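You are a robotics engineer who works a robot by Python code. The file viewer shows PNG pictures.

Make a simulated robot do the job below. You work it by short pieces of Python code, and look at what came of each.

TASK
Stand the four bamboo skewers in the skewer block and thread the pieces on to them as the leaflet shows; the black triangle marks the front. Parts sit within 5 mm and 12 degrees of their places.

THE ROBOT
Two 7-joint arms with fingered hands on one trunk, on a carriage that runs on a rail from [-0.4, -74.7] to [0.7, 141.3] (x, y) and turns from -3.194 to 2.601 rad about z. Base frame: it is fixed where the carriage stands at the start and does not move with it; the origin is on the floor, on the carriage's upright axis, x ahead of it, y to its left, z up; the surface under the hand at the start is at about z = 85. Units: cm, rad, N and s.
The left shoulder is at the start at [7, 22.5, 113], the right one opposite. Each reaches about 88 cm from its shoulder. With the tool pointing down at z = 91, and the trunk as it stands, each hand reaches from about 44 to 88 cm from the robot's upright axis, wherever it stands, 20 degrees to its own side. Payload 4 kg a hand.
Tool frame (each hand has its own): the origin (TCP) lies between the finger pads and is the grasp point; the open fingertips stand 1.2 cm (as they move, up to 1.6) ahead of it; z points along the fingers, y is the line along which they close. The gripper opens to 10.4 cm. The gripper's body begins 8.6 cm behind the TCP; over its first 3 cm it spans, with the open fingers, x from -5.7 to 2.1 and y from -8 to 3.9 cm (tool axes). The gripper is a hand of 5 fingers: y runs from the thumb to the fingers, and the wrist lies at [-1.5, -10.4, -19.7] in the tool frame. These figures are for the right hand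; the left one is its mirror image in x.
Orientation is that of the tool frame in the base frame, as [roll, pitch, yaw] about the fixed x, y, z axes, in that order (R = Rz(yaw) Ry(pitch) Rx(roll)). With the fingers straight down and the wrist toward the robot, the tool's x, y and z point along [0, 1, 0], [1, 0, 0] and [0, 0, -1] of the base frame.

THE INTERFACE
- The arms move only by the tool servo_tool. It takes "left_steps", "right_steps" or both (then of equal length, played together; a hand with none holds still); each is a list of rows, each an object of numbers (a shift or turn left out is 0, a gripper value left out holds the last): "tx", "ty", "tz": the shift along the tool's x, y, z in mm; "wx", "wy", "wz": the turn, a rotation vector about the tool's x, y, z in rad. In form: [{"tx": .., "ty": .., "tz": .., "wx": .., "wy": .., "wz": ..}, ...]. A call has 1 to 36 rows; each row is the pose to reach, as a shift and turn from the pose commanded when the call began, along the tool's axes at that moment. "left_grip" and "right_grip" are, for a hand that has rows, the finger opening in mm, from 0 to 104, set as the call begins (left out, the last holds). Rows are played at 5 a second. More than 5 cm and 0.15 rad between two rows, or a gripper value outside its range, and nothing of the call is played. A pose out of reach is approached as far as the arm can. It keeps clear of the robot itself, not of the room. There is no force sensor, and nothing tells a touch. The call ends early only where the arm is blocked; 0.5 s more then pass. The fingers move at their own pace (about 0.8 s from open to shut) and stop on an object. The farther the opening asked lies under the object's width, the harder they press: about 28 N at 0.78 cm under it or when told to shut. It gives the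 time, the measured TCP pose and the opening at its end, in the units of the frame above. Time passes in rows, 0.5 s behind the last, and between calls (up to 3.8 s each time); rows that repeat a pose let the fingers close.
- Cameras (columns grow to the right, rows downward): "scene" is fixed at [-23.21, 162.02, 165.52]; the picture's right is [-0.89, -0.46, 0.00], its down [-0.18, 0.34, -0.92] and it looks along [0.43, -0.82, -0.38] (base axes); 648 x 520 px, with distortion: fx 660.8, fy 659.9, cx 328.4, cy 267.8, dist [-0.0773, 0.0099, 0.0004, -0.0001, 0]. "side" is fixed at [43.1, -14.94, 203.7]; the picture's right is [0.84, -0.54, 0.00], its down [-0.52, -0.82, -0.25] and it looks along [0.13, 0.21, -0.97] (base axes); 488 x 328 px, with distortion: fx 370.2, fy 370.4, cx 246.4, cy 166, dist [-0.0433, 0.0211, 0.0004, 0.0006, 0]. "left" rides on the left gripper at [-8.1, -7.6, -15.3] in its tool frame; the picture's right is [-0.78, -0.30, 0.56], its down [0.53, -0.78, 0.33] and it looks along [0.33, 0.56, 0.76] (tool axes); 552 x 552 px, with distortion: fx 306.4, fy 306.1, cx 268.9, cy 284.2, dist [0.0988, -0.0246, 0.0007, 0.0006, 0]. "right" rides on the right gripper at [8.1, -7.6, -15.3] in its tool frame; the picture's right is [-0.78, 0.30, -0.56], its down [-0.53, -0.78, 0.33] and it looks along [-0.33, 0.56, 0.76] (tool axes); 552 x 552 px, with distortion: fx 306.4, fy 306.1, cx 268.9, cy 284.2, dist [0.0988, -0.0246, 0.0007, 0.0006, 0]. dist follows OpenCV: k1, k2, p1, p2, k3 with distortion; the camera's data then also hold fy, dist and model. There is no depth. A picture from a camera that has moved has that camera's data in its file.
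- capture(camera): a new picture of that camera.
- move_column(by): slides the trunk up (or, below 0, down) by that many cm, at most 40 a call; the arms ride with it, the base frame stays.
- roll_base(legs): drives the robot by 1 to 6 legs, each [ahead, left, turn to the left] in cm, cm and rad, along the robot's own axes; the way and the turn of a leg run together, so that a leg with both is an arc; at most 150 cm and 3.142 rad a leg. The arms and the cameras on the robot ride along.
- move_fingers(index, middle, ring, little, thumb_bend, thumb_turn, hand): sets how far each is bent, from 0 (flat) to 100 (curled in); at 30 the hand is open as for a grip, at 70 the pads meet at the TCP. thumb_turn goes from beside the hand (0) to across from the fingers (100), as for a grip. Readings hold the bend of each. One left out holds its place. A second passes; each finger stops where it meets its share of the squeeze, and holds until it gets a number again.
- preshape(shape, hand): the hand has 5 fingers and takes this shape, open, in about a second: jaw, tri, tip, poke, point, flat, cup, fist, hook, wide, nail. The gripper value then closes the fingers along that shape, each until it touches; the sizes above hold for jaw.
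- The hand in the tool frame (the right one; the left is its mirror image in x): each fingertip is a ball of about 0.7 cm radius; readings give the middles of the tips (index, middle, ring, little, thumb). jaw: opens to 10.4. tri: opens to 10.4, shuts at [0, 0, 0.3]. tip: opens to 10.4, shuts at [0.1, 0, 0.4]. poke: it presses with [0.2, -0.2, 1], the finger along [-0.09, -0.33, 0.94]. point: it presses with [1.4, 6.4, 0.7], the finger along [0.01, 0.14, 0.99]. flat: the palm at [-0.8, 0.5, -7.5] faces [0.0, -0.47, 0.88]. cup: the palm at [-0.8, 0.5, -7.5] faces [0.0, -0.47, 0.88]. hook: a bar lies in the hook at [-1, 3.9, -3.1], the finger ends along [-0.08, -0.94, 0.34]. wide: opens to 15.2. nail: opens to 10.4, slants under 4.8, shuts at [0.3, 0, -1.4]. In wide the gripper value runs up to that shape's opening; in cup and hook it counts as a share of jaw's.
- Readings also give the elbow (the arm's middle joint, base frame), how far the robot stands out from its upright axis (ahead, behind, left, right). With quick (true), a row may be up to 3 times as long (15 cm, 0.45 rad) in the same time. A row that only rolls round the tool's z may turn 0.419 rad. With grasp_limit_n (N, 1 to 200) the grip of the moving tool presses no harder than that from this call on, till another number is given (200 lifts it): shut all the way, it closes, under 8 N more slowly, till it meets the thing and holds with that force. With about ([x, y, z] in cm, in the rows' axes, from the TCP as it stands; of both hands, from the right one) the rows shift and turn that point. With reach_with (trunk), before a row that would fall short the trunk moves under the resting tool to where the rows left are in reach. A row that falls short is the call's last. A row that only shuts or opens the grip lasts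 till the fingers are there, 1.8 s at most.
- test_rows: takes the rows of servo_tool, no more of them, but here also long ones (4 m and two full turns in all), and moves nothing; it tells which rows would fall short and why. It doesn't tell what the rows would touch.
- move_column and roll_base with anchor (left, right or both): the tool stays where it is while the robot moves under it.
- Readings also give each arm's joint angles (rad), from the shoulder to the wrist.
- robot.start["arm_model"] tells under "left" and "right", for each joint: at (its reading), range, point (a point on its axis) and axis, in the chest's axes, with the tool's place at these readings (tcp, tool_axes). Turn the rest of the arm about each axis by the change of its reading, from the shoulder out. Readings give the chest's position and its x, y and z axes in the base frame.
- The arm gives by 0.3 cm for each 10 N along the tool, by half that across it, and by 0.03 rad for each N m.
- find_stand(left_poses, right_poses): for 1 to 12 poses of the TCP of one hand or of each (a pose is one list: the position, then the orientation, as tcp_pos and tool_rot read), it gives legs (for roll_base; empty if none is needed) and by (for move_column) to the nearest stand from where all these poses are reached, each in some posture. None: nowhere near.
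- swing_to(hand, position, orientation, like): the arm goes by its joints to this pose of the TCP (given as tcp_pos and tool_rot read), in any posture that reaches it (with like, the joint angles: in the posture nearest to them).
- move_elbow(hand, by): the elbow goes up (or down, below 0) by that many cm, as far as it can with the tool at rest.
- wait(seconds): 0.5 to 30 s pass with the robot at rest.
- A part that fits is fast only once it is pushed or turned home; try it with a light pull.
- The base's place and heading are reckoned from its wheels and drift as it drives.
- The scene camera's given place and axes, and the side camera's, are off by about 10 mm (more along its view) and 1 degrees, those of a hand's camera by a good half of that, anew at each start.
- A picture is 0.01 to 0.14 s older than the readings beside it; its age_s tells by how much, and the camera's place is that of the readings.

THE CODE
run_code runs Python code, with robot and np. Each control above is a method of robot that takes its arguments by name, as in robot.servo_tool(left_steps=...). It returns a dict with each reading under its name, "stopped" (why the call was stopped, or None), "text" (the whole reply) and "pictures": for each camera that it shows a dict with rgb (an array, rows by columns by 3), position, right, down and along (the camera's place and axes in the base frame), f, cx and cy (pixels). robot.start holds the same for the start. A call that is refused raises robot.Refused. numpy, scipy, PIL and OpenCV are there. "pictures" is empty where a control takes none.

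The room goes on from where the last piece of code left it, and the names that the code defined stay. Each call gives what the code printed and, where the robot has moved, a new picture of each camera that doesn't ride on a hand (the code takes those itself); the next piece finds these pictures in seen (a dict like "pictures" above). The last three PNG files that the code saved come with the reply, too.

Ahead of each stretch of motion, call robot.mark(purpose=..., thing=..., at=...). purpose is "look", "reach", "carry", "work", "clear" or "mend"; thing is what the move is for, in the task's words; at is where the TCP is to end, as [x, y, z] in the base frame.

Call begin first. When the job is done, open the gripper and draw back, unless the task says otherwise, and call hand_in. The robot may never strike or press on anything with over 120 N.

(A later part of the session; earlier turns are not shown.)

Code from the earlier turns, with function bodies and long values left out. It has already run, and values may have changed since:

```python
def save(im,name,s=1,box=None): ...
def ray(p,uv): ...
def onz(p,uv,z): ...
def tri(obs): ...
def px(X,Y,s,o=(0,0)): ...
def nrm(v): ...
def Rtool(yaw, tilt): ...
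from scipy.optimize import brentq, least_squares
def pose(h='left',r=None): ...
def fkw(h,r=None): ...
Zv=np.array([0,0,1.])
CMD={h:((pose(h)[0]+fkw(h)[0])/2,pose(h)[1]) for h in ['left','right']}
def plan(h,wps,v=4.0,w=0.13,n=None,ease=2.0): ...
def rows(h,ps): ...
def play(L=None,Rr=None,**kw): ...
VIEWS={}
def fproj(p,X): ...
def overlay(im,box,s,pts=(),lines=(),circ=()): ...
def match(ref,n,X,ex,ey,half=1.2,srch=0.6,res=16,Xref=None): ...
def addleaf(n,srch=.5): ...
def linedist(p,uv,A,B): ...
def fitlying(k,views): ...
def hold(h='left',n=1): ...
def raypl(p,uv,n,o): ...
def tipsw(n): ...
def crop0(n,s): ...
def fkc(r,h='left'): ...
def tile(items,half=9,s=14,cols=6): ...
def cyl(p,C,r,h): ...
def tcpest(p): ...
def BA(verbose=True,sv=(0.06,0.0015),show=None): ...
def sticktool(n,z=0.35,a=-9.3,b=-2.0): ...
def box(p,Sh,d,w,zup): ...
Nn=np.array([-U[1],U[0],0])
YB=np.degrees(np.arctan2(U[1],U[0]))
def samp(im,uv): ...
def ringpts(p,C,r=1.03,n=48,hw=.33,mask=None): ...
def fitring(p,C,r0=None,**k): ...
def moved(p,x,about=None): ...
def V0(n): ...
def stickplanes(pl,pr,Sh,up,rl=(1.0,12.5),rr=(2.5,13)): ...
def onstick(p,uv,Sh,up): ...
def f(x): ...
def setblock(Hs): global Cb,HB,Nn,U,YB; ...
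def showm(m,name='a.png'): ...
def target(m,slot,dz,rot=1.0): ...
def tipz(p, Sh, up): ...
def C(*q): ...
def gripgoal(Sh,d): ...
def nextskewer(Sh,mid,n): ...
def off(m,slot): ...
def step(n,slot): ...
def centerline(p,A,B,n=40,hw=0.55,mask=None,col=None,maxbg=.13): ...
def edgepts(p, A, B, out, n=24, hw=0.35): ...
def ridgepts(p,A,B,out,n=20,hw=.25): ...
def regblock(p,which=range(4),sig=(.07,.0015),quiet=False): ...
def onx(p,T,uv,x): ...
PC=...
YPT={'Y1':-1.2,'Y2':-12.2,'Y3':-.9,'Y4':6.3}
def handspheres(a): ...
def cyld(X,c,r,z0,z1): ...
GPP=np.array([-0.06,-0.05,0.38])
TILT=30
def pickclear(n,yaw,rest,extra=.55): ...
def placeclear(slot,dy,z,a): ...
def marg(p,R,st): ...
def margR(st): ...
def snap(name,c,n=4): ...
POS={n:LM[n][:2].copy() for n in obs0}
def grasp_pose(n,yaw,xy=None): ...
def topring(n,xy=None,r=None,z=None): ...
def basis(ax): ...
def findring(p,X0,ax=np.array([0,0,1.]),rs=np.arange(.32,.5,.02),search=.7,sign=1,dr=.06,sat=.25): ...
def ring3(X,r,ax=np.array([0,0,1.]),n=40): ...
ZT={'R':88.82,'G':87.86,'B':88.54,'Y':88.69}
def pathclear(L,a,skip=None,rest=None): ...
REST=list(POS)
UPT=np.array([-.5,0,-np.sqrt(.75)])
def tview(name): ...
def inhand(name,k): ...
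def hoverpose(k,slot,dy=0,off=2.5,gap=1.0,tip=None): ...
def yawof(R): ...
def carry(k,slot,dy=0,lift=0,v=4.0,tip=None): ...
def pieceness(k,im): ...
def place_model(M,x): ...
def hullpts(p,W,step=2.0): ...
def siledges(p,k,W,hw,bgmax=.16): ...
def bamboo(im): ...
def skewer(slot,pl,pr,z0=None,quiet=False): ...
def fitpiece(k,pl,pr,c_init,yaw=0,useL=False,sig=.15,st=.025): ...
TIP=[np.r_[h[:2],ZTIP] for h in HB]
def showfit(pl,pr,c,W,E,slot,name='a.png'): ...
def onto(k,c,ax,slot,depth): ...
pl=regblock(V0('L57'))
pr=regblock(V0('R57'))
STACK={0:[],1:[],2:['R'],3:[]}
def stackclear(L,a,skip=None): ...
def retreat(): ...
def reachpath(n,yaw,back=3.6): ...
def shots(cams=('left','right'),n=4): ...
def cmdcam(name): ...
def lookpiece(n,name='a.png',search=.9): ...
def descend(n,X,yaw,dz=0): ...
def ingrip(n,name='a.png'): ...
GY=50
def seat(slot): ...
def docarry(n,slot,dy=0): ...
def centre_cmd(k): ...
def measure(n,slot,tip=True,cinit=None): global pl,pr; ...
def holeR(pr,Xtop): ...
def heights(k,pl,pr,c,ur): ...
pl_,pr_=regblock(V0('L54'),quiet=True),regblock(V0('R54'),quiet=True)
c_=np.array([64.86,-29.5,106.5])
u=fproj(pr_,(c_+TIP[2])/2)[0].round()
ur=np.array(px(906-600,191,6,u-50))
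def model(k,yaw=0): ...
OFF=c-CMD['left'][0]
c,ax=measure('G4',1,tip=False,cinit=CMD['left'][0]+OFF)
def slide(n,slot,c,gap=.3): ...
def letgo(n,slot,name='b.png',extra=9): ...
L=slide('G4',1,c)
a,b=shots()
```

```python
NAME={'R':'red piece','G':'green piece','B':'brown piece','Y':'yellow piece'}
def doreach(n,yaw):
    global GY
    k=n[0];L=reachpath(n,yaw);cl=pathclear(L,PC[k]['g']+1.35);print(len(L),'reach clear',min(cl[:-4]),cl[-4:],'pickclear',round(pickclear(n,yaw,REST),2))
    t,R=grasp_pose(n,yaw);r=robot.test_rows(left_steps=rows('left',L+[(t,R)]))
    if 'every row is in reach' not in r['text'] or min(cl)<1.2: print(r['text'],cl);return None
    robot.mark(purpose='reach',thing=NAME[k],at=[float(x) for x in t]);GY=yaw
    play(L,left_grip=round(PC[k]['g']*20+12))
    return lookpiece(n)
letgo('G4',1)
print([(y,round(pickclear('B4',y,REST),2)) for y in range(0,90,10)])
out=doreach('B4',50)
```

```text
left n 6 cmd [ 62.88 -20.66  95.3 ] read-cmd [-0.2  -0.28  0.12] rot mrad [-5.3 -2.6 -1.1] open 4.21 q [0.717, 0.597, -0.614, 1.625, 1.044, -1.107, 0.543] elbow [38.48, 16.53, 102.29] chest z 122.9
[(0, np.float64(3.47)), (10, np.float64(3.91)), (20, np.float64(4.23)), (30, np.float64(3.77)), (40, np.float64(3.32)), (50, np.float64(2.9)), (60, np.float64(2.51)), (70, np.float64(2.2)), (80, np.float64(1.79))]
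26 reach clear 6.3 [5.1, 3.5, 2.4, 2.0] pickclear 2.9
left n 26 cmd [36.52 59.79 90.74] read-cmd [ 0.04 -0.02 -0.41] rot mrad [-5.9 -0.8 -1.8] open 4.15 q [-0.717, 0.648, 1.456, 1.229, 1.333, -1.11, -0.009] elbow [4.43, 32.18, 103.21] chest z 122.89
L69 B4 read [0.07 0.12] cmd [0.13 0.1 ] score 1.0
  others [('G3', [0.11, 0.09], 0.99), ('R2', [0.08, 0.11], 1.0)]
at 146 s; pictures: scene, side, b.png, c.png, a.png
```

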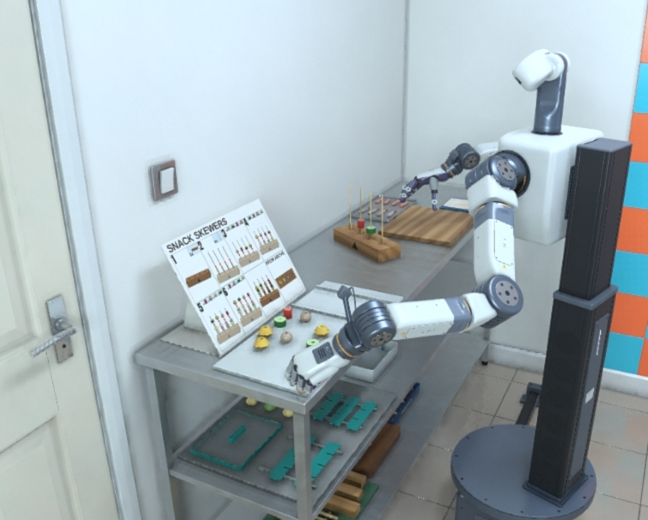

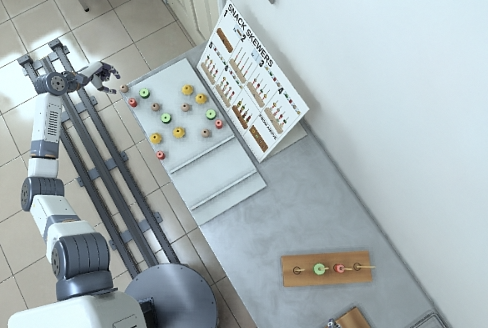

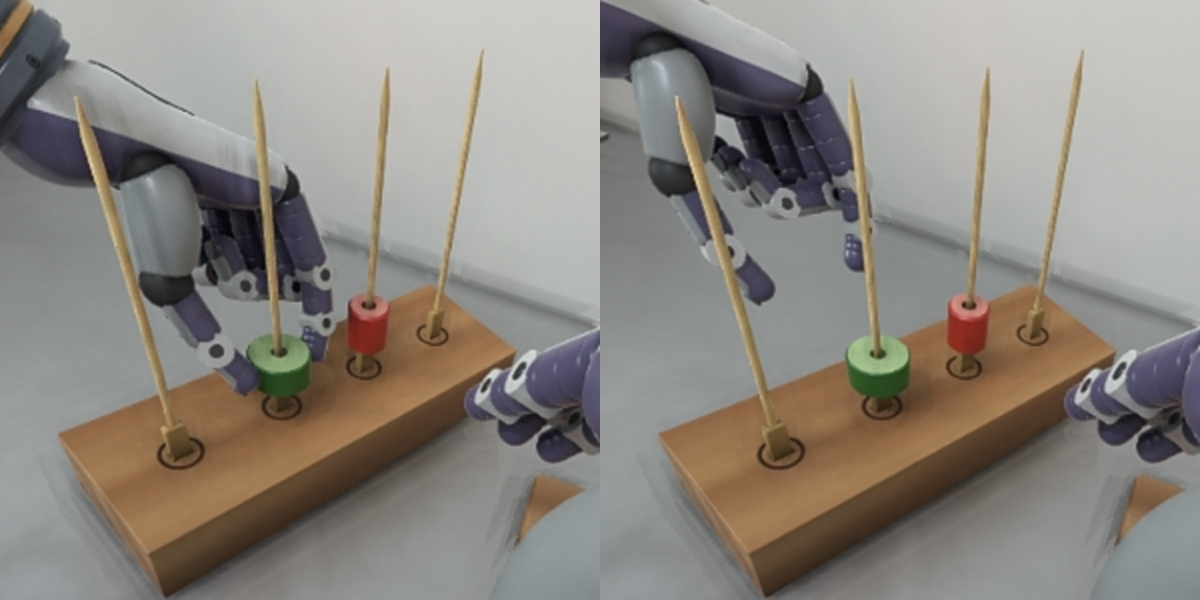

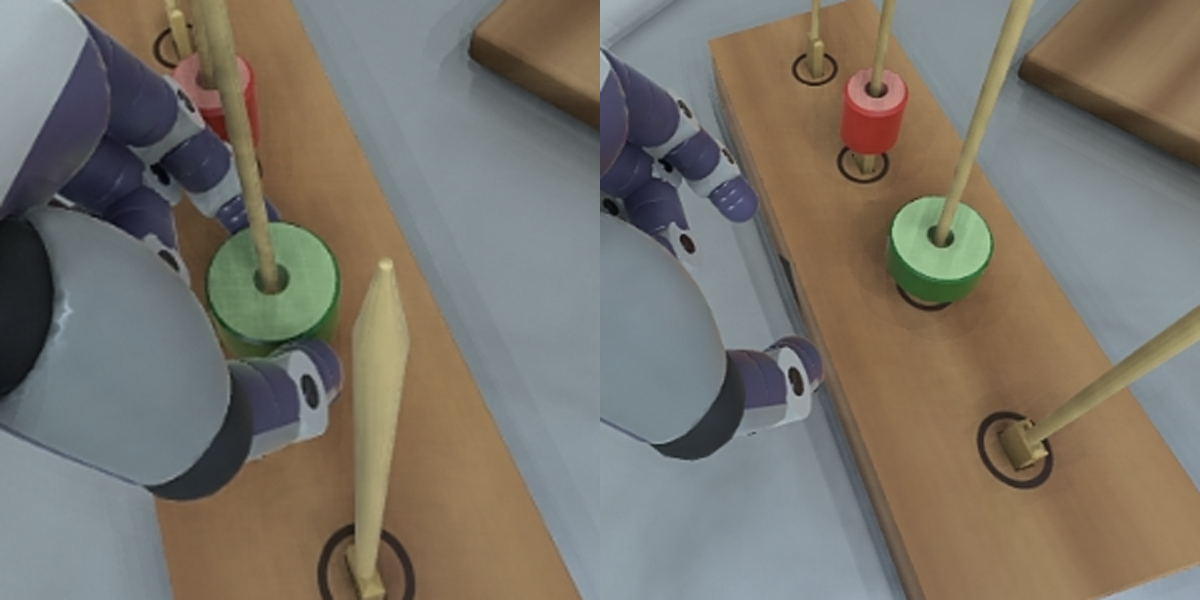

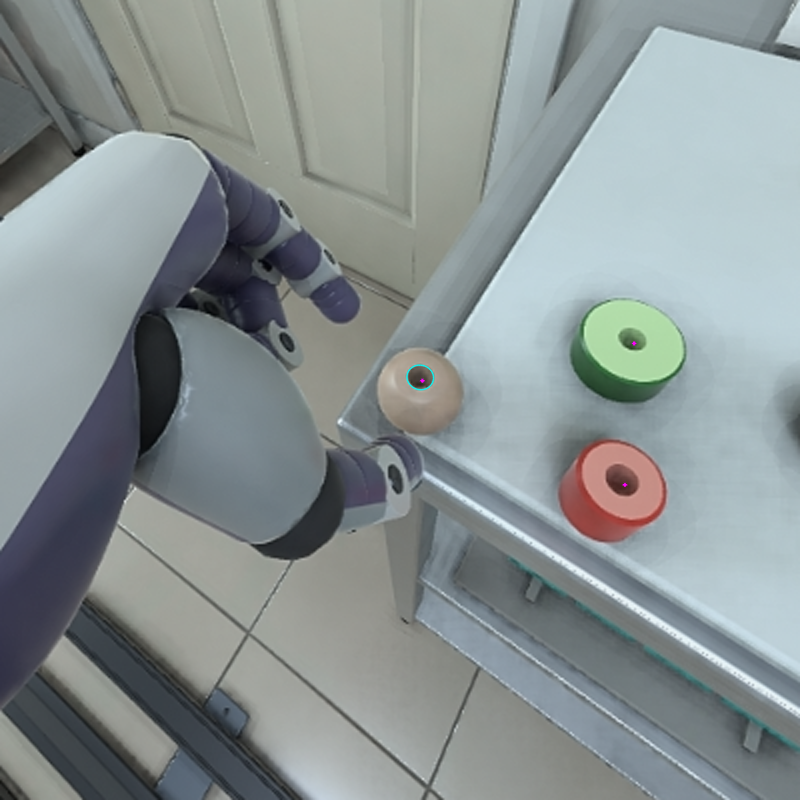

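```python
print(fkw('left')[0]-CMD['left'][0],pose()[0]-CMD['left'][0])
X=out[0];p=V0('L69');e=siledges(p,'B',model('B')+X-Zv*1.25,4,bgmax=.2);print(len(e))
d=ray(p,e[:,5:7])
def f(z):
    C=X-Zv*z[0]+[z[2],z[3],0];v=C-p['position'];return np.r_[(np.linalg.norm(np.cross(d,v),axis=1)-z[1])/.02,z[2:]/.01]
r=least_squares(f,[1.2,1.4,0,0],loss='soft_l1');print(r.x,r.fun.std())
g=descend('B4',X,50);print(fkw('left')[0]-CMD['left'][0])
```

```text
[-0.03  0.08 -0.32] [ 0.04 -0.02 -0.41]
64
[ 1.19  1.49  0.   -0.  ] 0.7961388939833546
clear [4.5, 4.0, 3.5, 3.1, 3.0]
left n 5 cmd [37.93 58.76 87.86] read-cmd [-0.09 -0.26 -0.22] rot mrad [-3.9 -1.2 -1.8] open 4.15 q [-0.665, 0.625, 1.389, 1.23, 1.304, -1.059, -0.01] elbow [4.99, 31.15, 101.89] chest z 122.89
L70 in grip: side 0.02 along pinch 0.00 score 0.99 open 4.15 tips [-0.01, 2.67, 0.41] [0.01, -2.74, 0.27] tip z 1.3018481882288597
[-0.1  -0.07 -0.27]
at 147 s; pictures: scene, side, a.png
```

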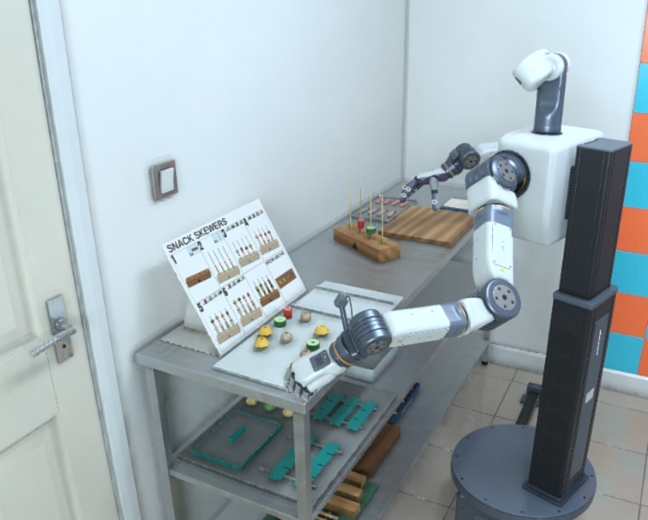

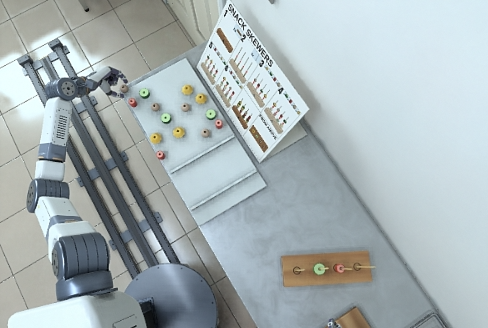

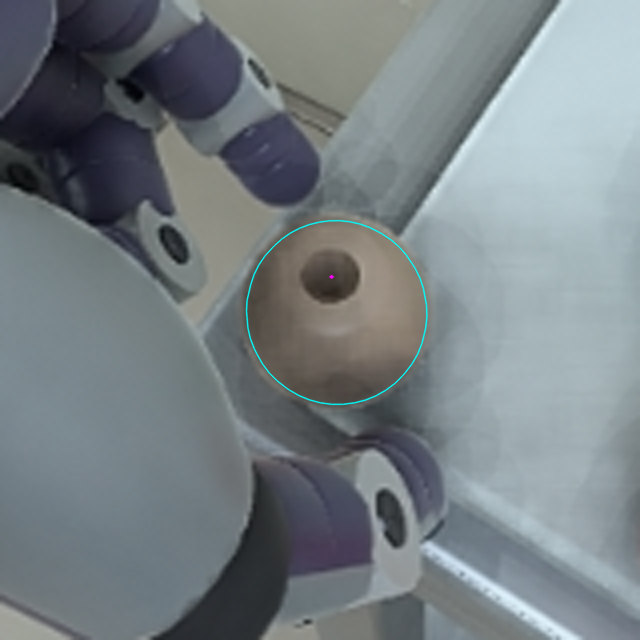

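```python
PC['B'].update(r=1.48,g=1.48)
play(hold(),left_grip=0,grasp_limit_n=4);g=ingrip('B4','b.png')
```

```text
left n 1 cmd [37.93 58.76 87.86] read-cmd [-0.1  -0.26 -0.19] rot mrad [-3.9 -1.2 -1.8] open 2.31 q [-0.665, 0.627, 1.389, 1.23, 1.304, -1.059, -0.009] elbow [4.99, 31.15, 101.89] chest z 122.89
L71 in grip: side 0.01 along pinch -0.05 score 0.99 open 2.31 tips [-0.01, 1.83, 0.45] [-0.04, -1.91, 0.34] tip z 1.3318481882288609
at 149 s; pictures: scene, side, b.png
```

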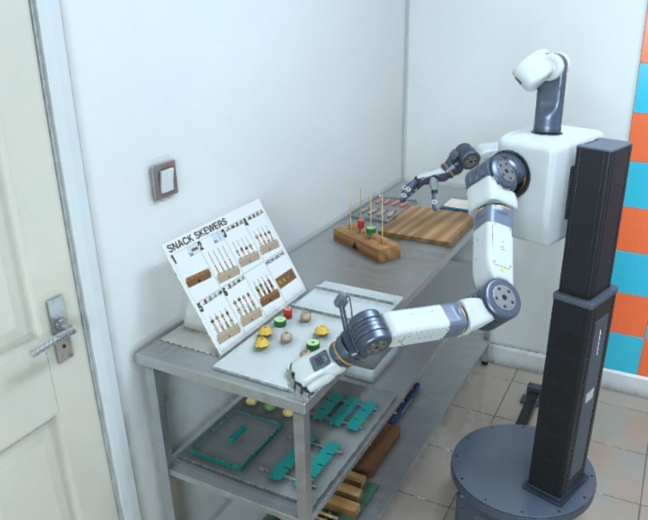

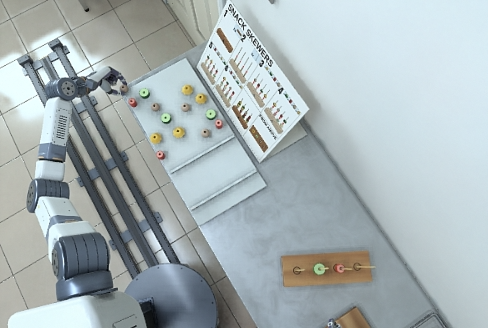

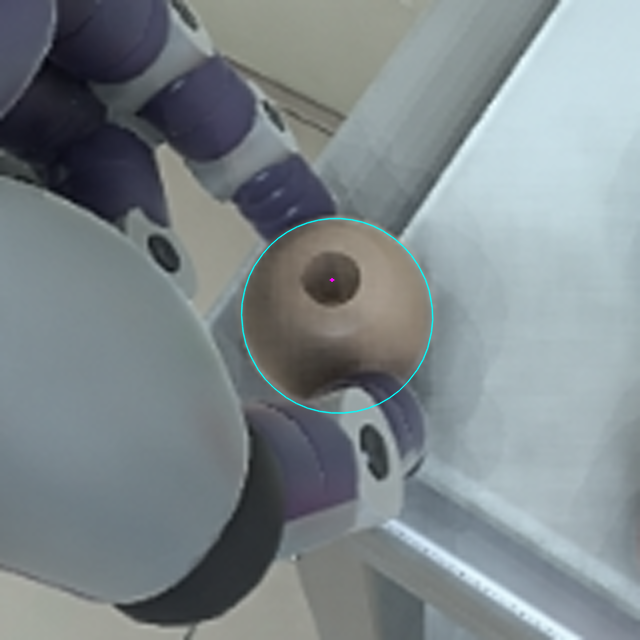

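```python
r=robot.capture(camera='left');print({k:v for k,v in r.items() if k not in('pictures','text') and 'right' not in k})
ims=[]
for v in ('L70','L71','L51','L63'):
    q=tview(v);ft=VIEWS[v]['S']['left_fingertips'];ls=[]
    for f_ in (ft[0],ft[4]):
        f_=np.array(f_);ls.append(fproj(q,ring3(f_,.7,nrm(q['position']-f_))))
    ims.append(overlay(q,(235,285,325,405),6,[fproj(q,ft[0])[0],fproj(q,ft[4])[0]],ls))
save(np.hstack(ims[:2]),'a.png');save(np.hstack(ims[2:]),'b.png')
snap('sc71','scene',8);p=V0('sc71');u=fproj(p,np.r_[POS['B4'],87.3])[0].round();save(overlay(p,(u[0]-30,u[1]-35,u[0]+30,u[1]+20),14,[fproj(p,np.r_[POS['B4'],87.3])[0]]),'c.png')
```

```text
{'stopped': None, 'taken': ''}
at 149 s; pictures: a.png, b.png, c.png
```

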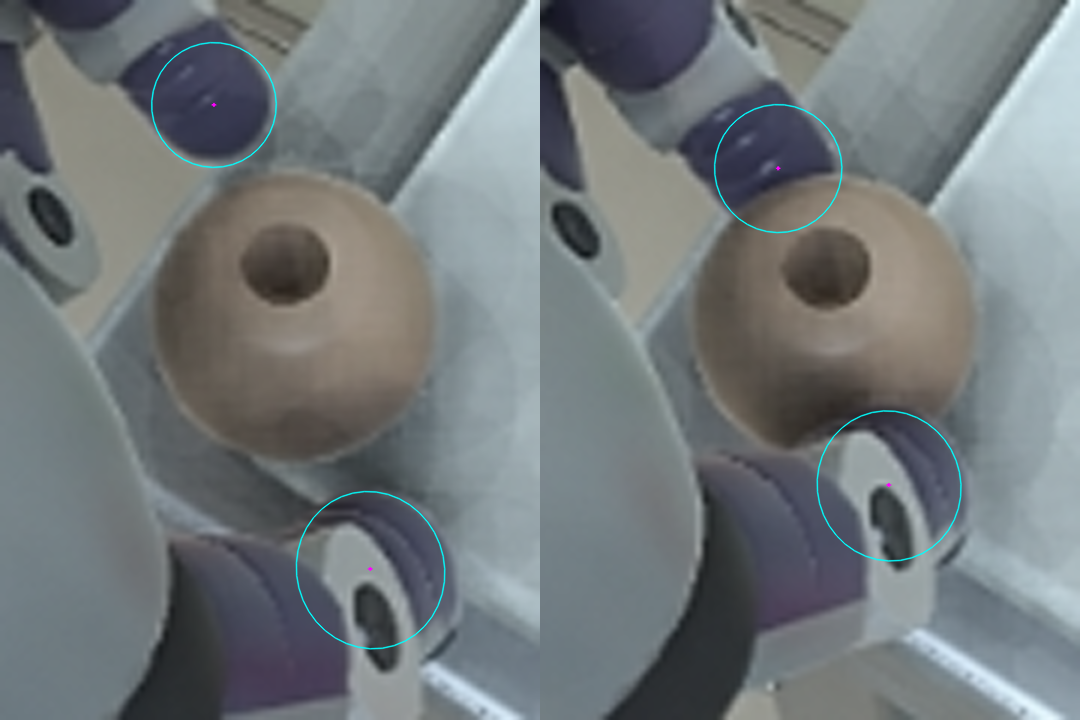

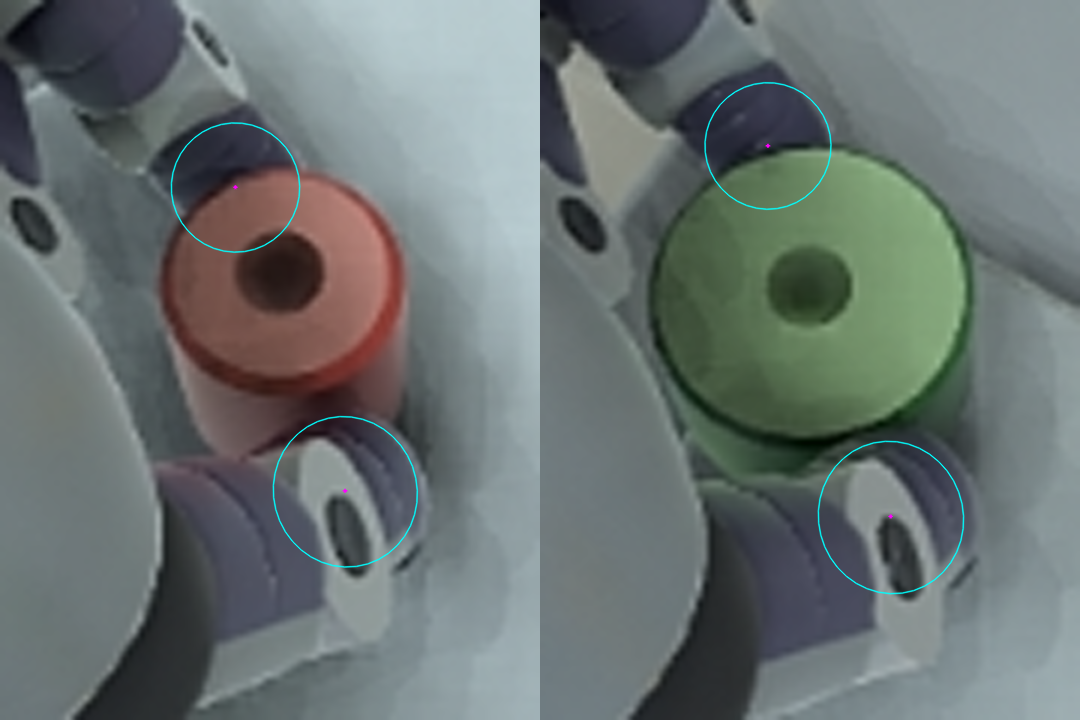

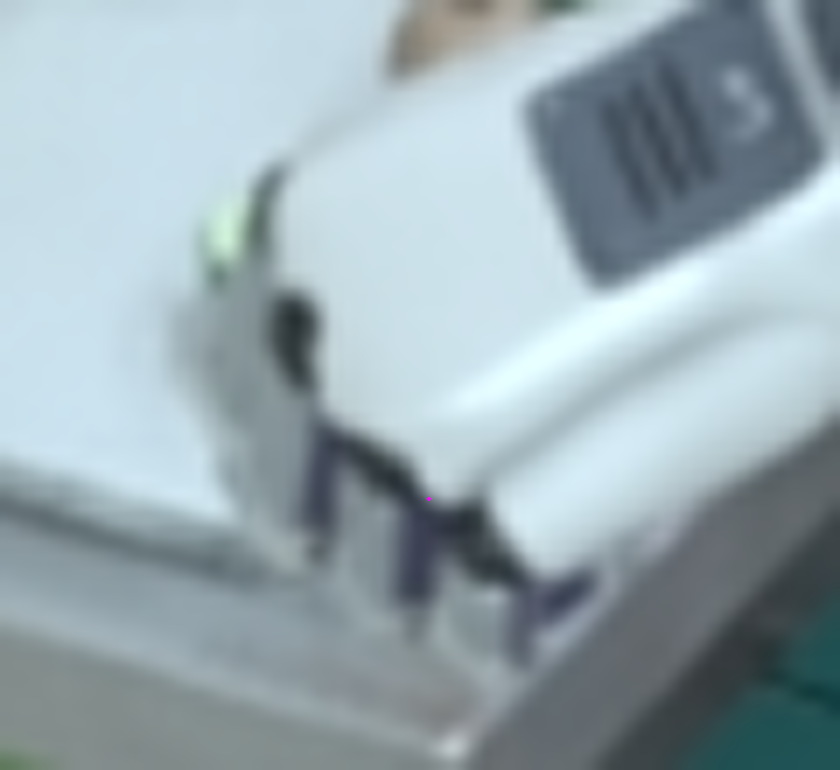

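```python
t,R=CMD['left']
robot.mark(purpose='carry',thing='brown piece',at=[float(x) for x in np.r_[HB[3][:2],93.6]])
play([(t+[0,0,.3],R),(t+[.2,-.1,.8],R),(t+[.5,-.3,1.2],R)]);g=ingrip('B4','b.png')
```

```text
left n 3 cmd [38.43 58.46 89.06] read-cmd [-0.06 -0.19 -0.26] rot mrad [-5.2 -0.1 -1.8] open 2.18 q [-0.675, 0.632, 1.393, 1.262, 1.292, -1.07, 0.031] elbow [5.17, 31.23, 101.93] chest z 122.89
L72 in grip: side 0.05 along pinch -0.08 score 0.99 open 2.18 tips [-0.01, 1.83, 0.45] [-0.04, -1.91, 0.34] tip z 2.4619369795829584
at 150 s; pictures: scene, side, b.png
```

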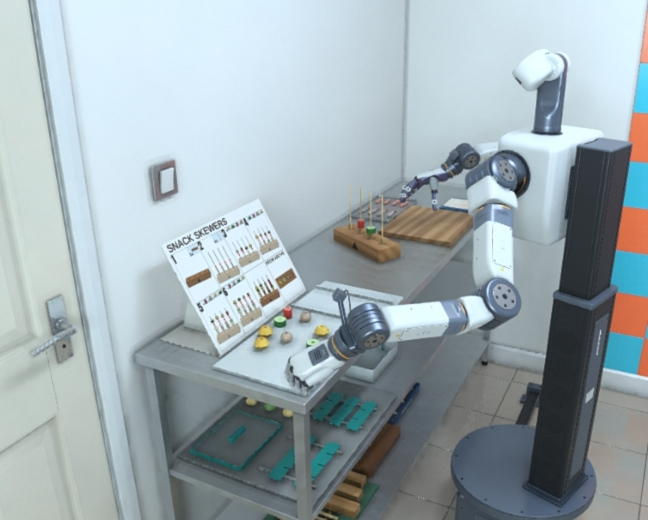

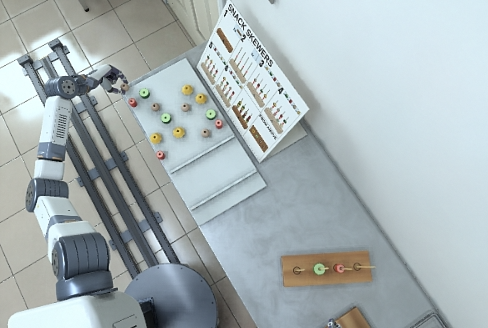

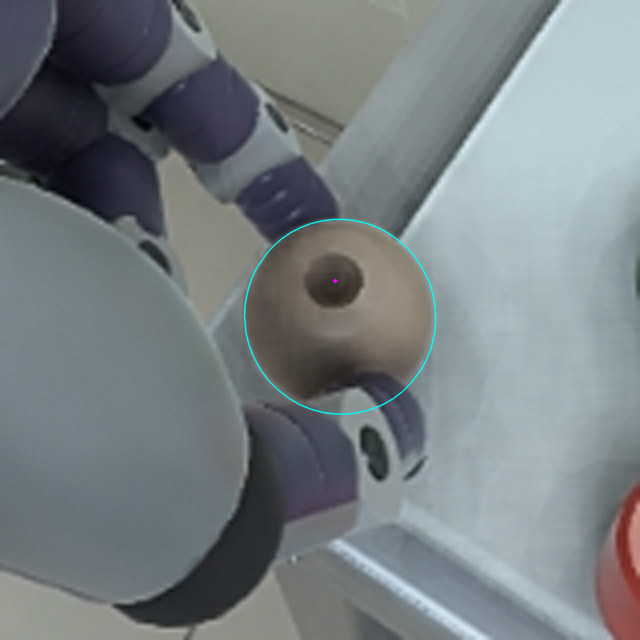

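```python
v,=shots(('left',),6)
def ballfit(name):
    q=tview(name);X,r,s=findring(q,GPP+UPT*1.22,UPT,rs=np.arange(.38,.48,.005),search=.5,sat=.3)
    W=model('B')@Rtool(0,TILT)+X-UPT*1.25;e=siledges(q,'B',W,4,bgmax=.2);d=ray(q,e[:,5:7])
    r_=least_squares(lambda C:(np.linalg.norm(np.cross(d,C-q['position']),axis=1)-1.48)/.02,GPP,loss='soft_l1');print(name,'hole',X,round(r,3),'centre',r_.x,len(e),r_.fun.std().round(2))
for nm in ('L70','L71','L72',v): ballfit(nm)
save(np.hstack([overlay(VIEWS[nm],(245,290,325,400),5) for nm in ('L71','L72',v)]),'a.png')
```

```text
L70 hole [-0.68 -0.03 -0.67] 0.425 centre [0.06 0.13 0.72] 56 1.05
L71 hole [-0.69 -0.09 -0.67] 0.425 centre [0.06 0.08 0.68] 47 1.65
L72 hole [-0.7  -0.12 -0.66] 0.425 centre [0.11 0.13 0.86] 49 1.05
L73 hole [-0.7  -0.12 -0.66] 0.425 centre [0.11 0.13 0.85] 51 1.02
at 150 s; pictures: a.png
```

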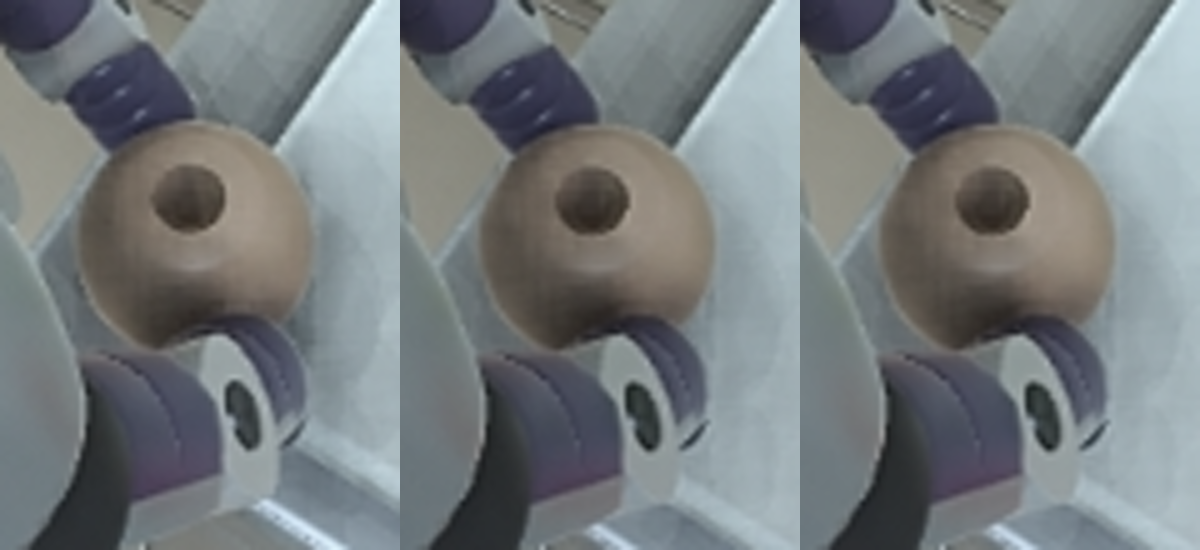

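```python
PC['B'].update(r=1.44,g=1.4)
def docarry(n,slot,dy=0,lift=3.2):
    k=n[0];REST.remove(n)
    L=carry(k,slot,dy,lift=lift,tip=TIP[slot]);cl=pathclear(L,PC[k]['g']+.6)
    pc_=[min([(cyld((t+R@GPP-Zv*PC[k]['gz'])[None],POS[o],PC[o[0]]['r']+PC[k]['r'],80,ZT[o[0]]))[0] for o in REST]+[9]).__round__(1) for t,R in L[:7]]
    print(len(L),'clear',cl[:5],min(cl[5:]),'piece',[float(x) for x in pc_])
    t,R=L[-1];dn=np.r_[HB[slot][:2],seat(slot)+PC[k]['gz']]-R@GPP
    r=robot.test_rows(left_steps=rows('left',L+[(t-Nn*2.5,R),(dn,R)]))
    if 'every row is in reach' not in r['text']: print(r['text']);REST.append(n);return False
    robot.mark(purpose='carry',thing=NAME[k],at=[float(x) for x in dn+Zv*.3])
    play(L);return True
if docarry('B4',3,lift=2.4): c,ax=measure('B4',3)
```

```text
28 clear [3.1, 3.7, 4.5, 5.9, 7.9] 3.1 piece [3.6, 3.7, 4.1, 5.5, 7.2, 8.4, 9.0]
left n 28 cmd [ 71.53 -29.96 109.36] read-cmd [-0.11 -0.22  0.23] rot mrad [-2.7  2.1  1.8] open 2.28 q [1.176, 0.258, -0.581, 1.112, 0.995, -1.302, 0.45] elbow [45.69, 3.3, 111.93] chest z 122.95
L74 in grip: side -0.02 along -0.01 score 0.97 open 2.28 reg [ 0.1  -0.11  0.03] [ 0.02 -0.07 -0.06]
 tip 3 [ 70.15 -32.33 106.78] off U,N [0.02 0.01] [(40, 0.11, 0.01), (36, 0.02, 0.01)] cond [1.18 0.79]
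 piece [ 71.38 -30.33 109.14] lean U,N deg [-0.2  0.3] edges [31] grow [0.29 0.3 ] rms px 0.33 hole 0.97 [ 0.  -0.1]
  vs cmd [ 0.01 -0.19  0.11]
at 157 s; pictures: scene, side, a.png
```

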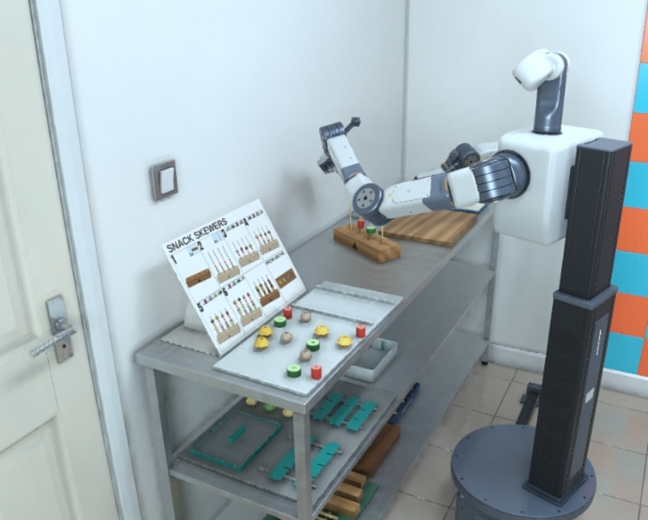

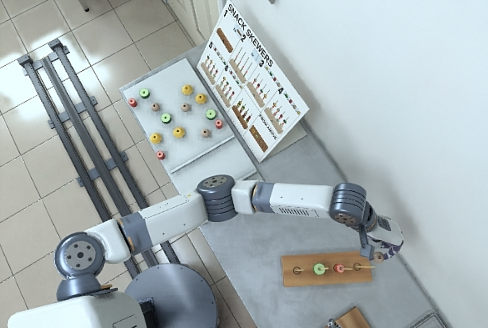

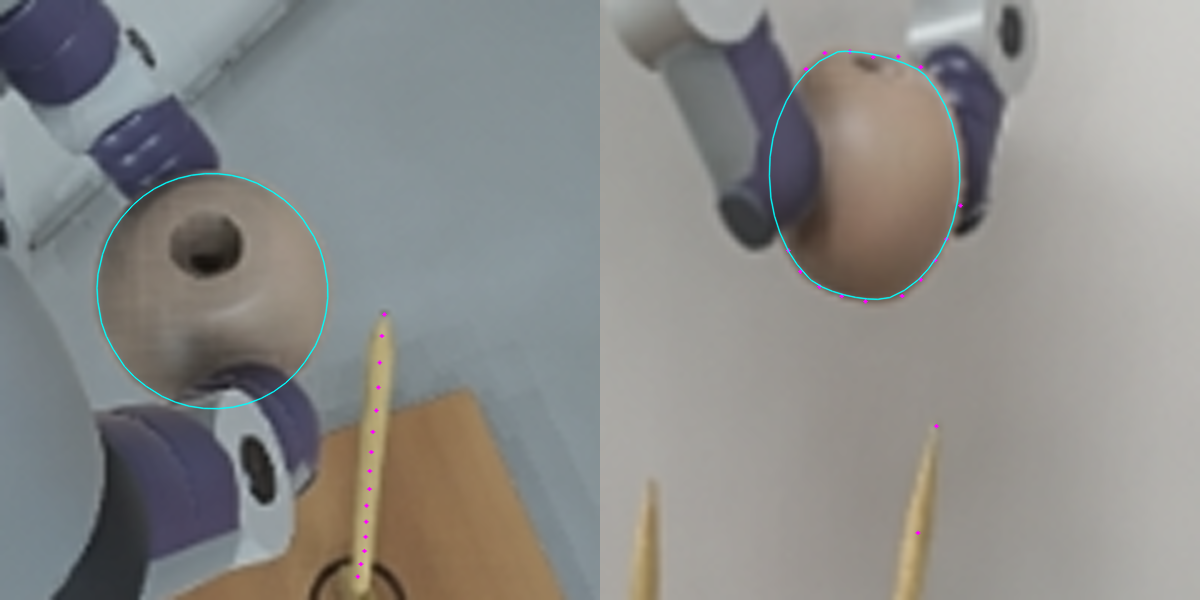

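```python
def thread(n,slot,c,ax):
    k=n[0];off=c-CMD['left'][0];play(onto(k,c,ax,slot,PC[k]['h']+.3));return measure(n,slot,tip=False,cinit=CMD['left'][0]+off)
c,ax=thread('B4',3,c,ax)
```

```text
left n 10 cmd [ 70.29 -31.95 105.45] read-cmd [-0.01 -0.09  0.21] rot mrad [-3.6  2.6  2.8] open 2.22 q [1.103, 0.234, -0.602, 1.145, 0.949, -1.243, 0.475] elbow [44.48, 2.7, 109.14] chest z 122.95
L75 in grip: side 0.00 along 0.03 score 1.00 open 2.22 reg [ 0.03 -0.1   0.01] [ 0.01 -0.06 -0.06]
 piece [ 70.15 -32.29 105.2 ] lean U,N deg [0. 0.] edges [28] grow [0.31 0.3 ] rms px 0.28 hole 1.0 [ 0. -0.]
  vs cmd [ 0.02 -0.15  0.08]
at 159 s; pictures: scene, side, a.png
```

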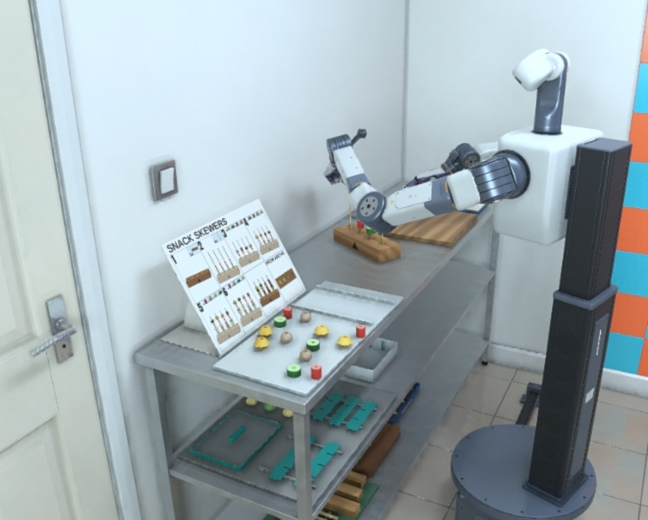

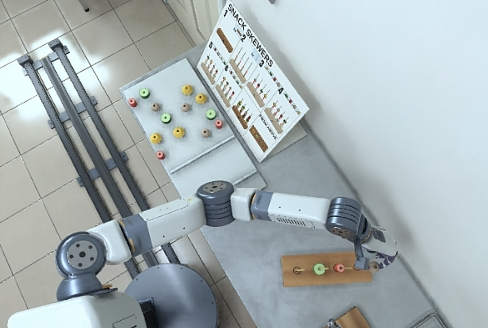

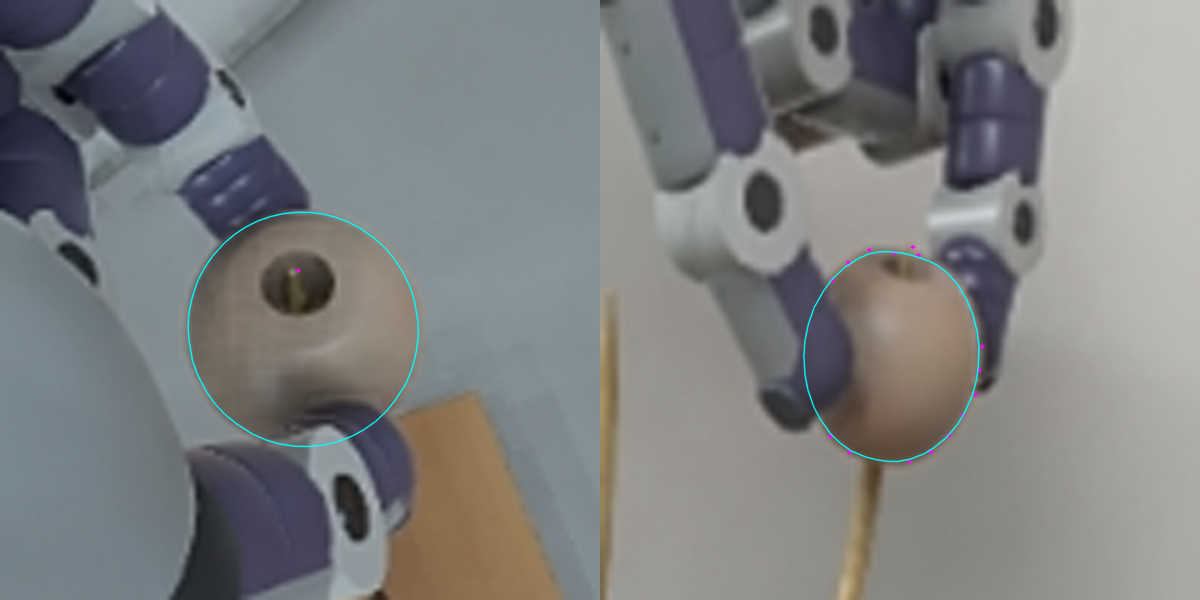

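```python
play(slide('B4',3,c));letgo('B4',3)
print([(dy,placeclear(0,dy,93.4,2.9)) for dy in (-22.5,22.5)],[(y,round(pickclear('Y4',y,REST),2)) for y in (-16.2,28.8,73.8)])
out=doreach('Y4',28.8)
```

```text
slide clear 1.6 [1.0] [np.float64(2.0), np.float64(1.6)]
left n 8 cmd [ 70.26 -31.99  93.58] read-cmd [-0.13 -0.24  0.15] rot mrad [-3.6  2.6  2.8] open 2.22 q [0.937, 0.209, -0.614, 1.054, 0.923, -1.042, 0.353] elbow [41.9, 2.78, 104.38] chest z 122.95
left n 6 cmd [ 73.41 -26.3   95.58] read-cmd [-0.16 -0.22  0.06] rot mrad [-3.6  2.6  2.8] open 3.7 q [0.97, 0.293, -0.553, 1.016, 1.021, -1.098, 0.232] elbow [42.95, 5.25, 105.45] chest z 122.95
[(-22.5, [np.float64(1.6), np.float64(1.0)]), (22.5, [np.float64(1.6), np.float64(2.6)])] [(-16.2, np.float64(1.04)), (28.8, np.float64(2.19)), (73.8, np.float64(1.15))]
23 reach clear 5.2 [5.1, 3.4, 2.2, 1.7] pickclear 2.19
left n 23 cmd [37.7  38.21 90.82] read-cmd [-0.07 -0.1  -0.19] rot mrad [-4.2 -7.8 -4.6] open 4.57 q [-0.752, 0.342, 1.286, 1.899, 1.353, -1.189, 0.075] elbow [-1.95, 25.02, 99.59] chest z 122.92
L78 Y4 read [-0.03  0.12] cmd [0.02 0.19] score 1.0
  others [('R1', [0.02, 0.04], 0.9), ('G1', [-0.04, 0.06], 0.89), ('B1', [-0.04, 0.08], 0.95), ('Y1', [-0.13, 0.05], 0.9), ('Y2', [-0.09, 0.03], 0.96), ('B2', [-0.04, 0.03], 0.96), ('Y3', [-0.08, 0.12], 0.98), ('G2', [-0.06, 0.1], 0.97), ('B3', [0.56, 0.03], 0.34), ('G3', [0.56, -0.02], 0.02), ('R2', [0.12, -0.29], 0.01), ('R3', [-0.17, 0.05], 1.0)]
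at 169 s; pictures: scene, side, b.png, c.png, a.png
```

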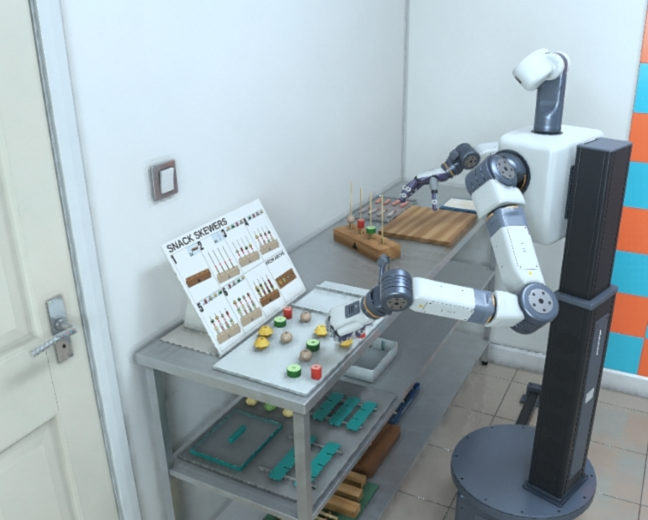

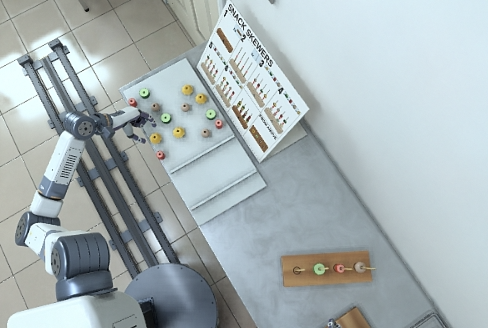

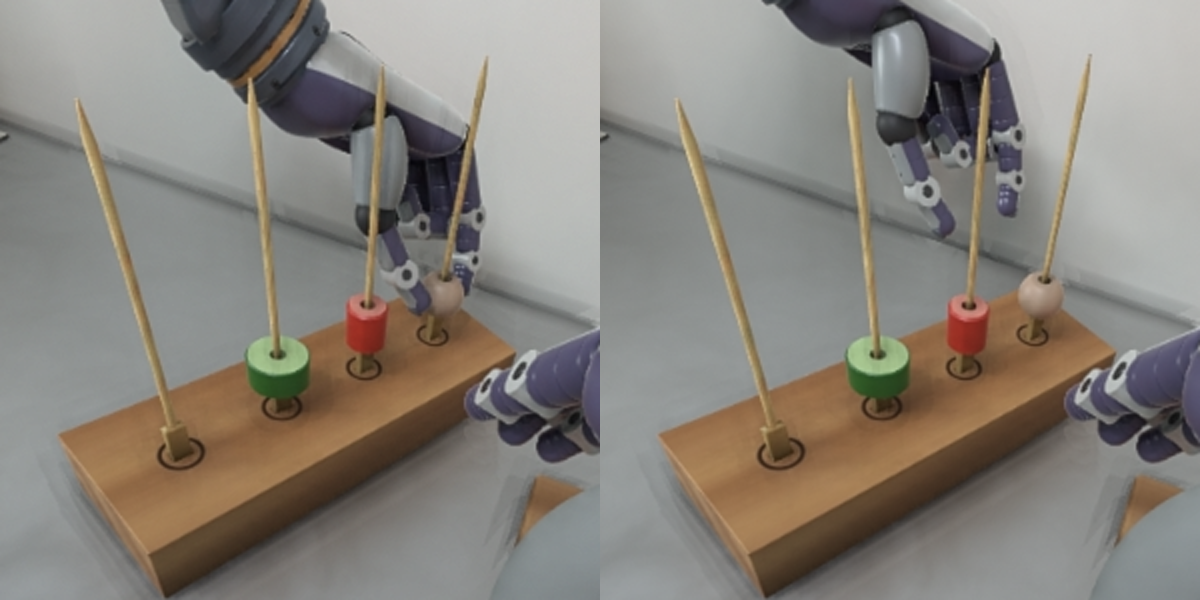

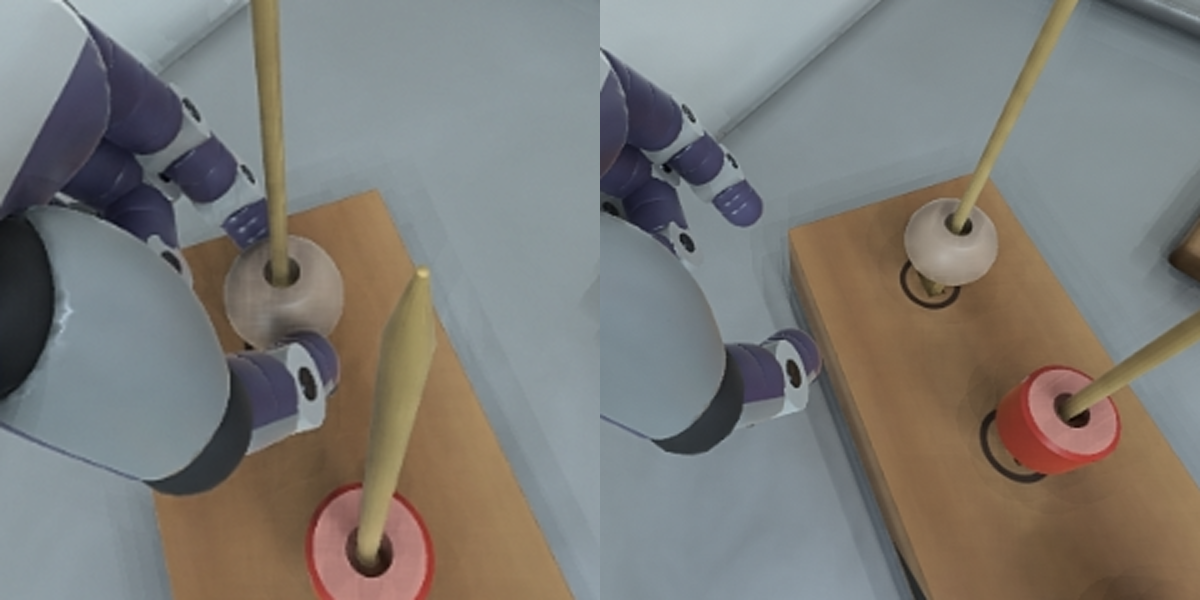

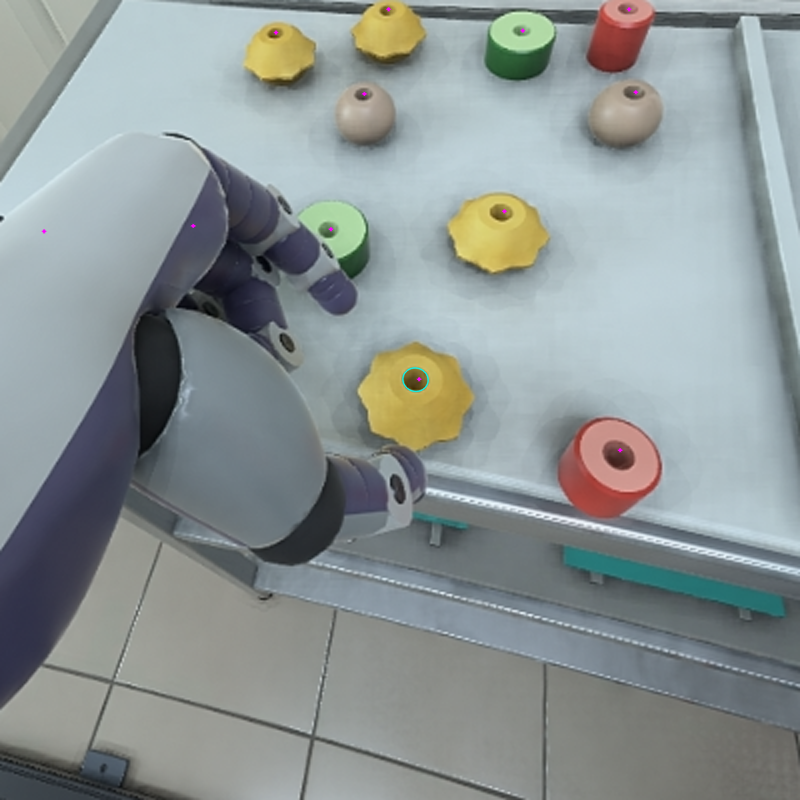

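```python
def starfit(p,n,Xtop=None,yaw0=None,show=None):
    if Xtop is None: Xtop,_,s=findring(p,np.r_[POS[n],ZT['Y']],rs=np.array([.42,.44]),sat=.12,search=.5)
    y=pieceness('Y',p['rgb']);yaw0=YPT[n] if yaw0 is None else yaw0
    th=np.radians(np.arange(0,360,3.));g=np.linspace(1.35,2.45,56);C=Xtop-Zv*1.3
    P=C+g[None,:,None]*np.c_[np.cos(th),np.sin(th),0*th][:,None];uv=fproj(p,P).reshape(len(th),len(g),2);a=samp(y,uv);rgb=samp(p['rgb'].astype(np.float32),uv);pts=[]
    vd=nrm((Xtop-p['position'])*[1,1,0]);obl=np.linalg.norm((Xtop-p['position'])[:2])/(p['position'][2]-Xtop[2])
    for i in range(len(th)):
        if a[i,:4].mean()<.35 or a[i,-4:].mean()>.12 or rgb[i,-4:].mean()<75: continue
        if obl>.55 and np.cos(th[i])*vd[0]+np.sin(th[i])*vd[1]>.3: continue
        j=np.where(a[i]>(a[i,:8].mean()+a[i,-4:].mean())/2)[0].max();pts.append(uv[i,j])
    pts=np.array(pts)
    def f(z):
        Q=onz(p,pts,Xtop[2]-z[0])[:,:2]-Xtop[:2];ph=(np.degrees(np.arctan2(Q[:,1],Q[:,0]))-z[1]+22.5)%45-22.5;ph=np.radians(np.abs(ph));rr=np.linalg.norm(Q,axis=1)
        A=np.array([z[2],0]);B=z[3]*np.array([np.cos(np.pi/8),np.sin(np.pi/8)]);nn=nrm(np.array([(B-A)[1],-(B-A)[0]]))
        return ((np.c_[rr*np.cos(ph),rr*np.sin(ph)]-A)@nn)/.03
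    r=min((least_squares(f,[1.3,yaw0+d,2.0,1.75],loss='soft_l1') for d in (-15,0,15)),key=lambda r:r.cost);r.x[1]=yaw0+(r.x[1]-yaw0+22.5)%45-22.5
    print(n,'rim below top %.2f yaw %.1f (was %.1f) rp %.2f rv %.2f'%(r.x[0],r.x[1],yaw0,r.x[2],r.x[3]),len(pts),r.fun.std().round(2));return r.x
p=V0('L78')
for n in ('Y4','Y3','Y1','Y2'): z=starfit(p,n)
p=V0('L49')
for n in ('Y2',): z=starfit(p,n)
print(fkw('left')[0]-CMD['left'][0],pose()[0]-CMD['left'][0])
```

```text
Y4 rim below top 1.28 yaw -15.8 (was 6.3) rp 1.80 rv 2.05 119 0.64
Y3 rim below top 1.35 yaw -0.7 (was -0.9) rp 2.04 rv 1.83 72 0.9
Y1 rim below top 1.42 yaw -5.4 (was -1.2) rp 1.99 rv 1.86 59 2.23
Y2 rim below top 1.46 yaw -4.9 (was -12.2) rp 1.99 rv 1.86 64 2.4
Y2 rim below top 1.34 yaw 9.6 (was -12.2) rp 1.81 rv 2.04 72 0.95
[ 0.01 -0.11 -0.28] [-0.07 -0.1  -0.19]
at 169 s; pictures: none, as the robot has not moved
```

```python
PC['Y'].update(g=1.8,gz=1.33)
g=descend('Y4',out[0],28.8);print(fkw('left')[0]-CMD['left'][0])
```

```text
clear [3.1, 2.6, 2.3, 2.1, 2.0]
left n 5 cmd [38.6  36.84 87.78] read-cmd [-0.2  -0.36 -0.08] rot mrad [-3.6 -4.6  3.9] open 4.57 q [-0.716, 0.304, 1.211, 1.897, 1.29, -1.134, 0.068] elbow [-2.05, 23.24, 98.47] chest z 122.92
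L79 in grip: side -0.03 along pinch 0.04 score 0.99 open 4.57 tips [0.01, 3.04, 0.38] [0.05, -3.06, 0.3] tip z 1.362110780626253
[-0.08 -0.14 -0.2 ]
at 170 s; pictures: scene, side, a.png
```

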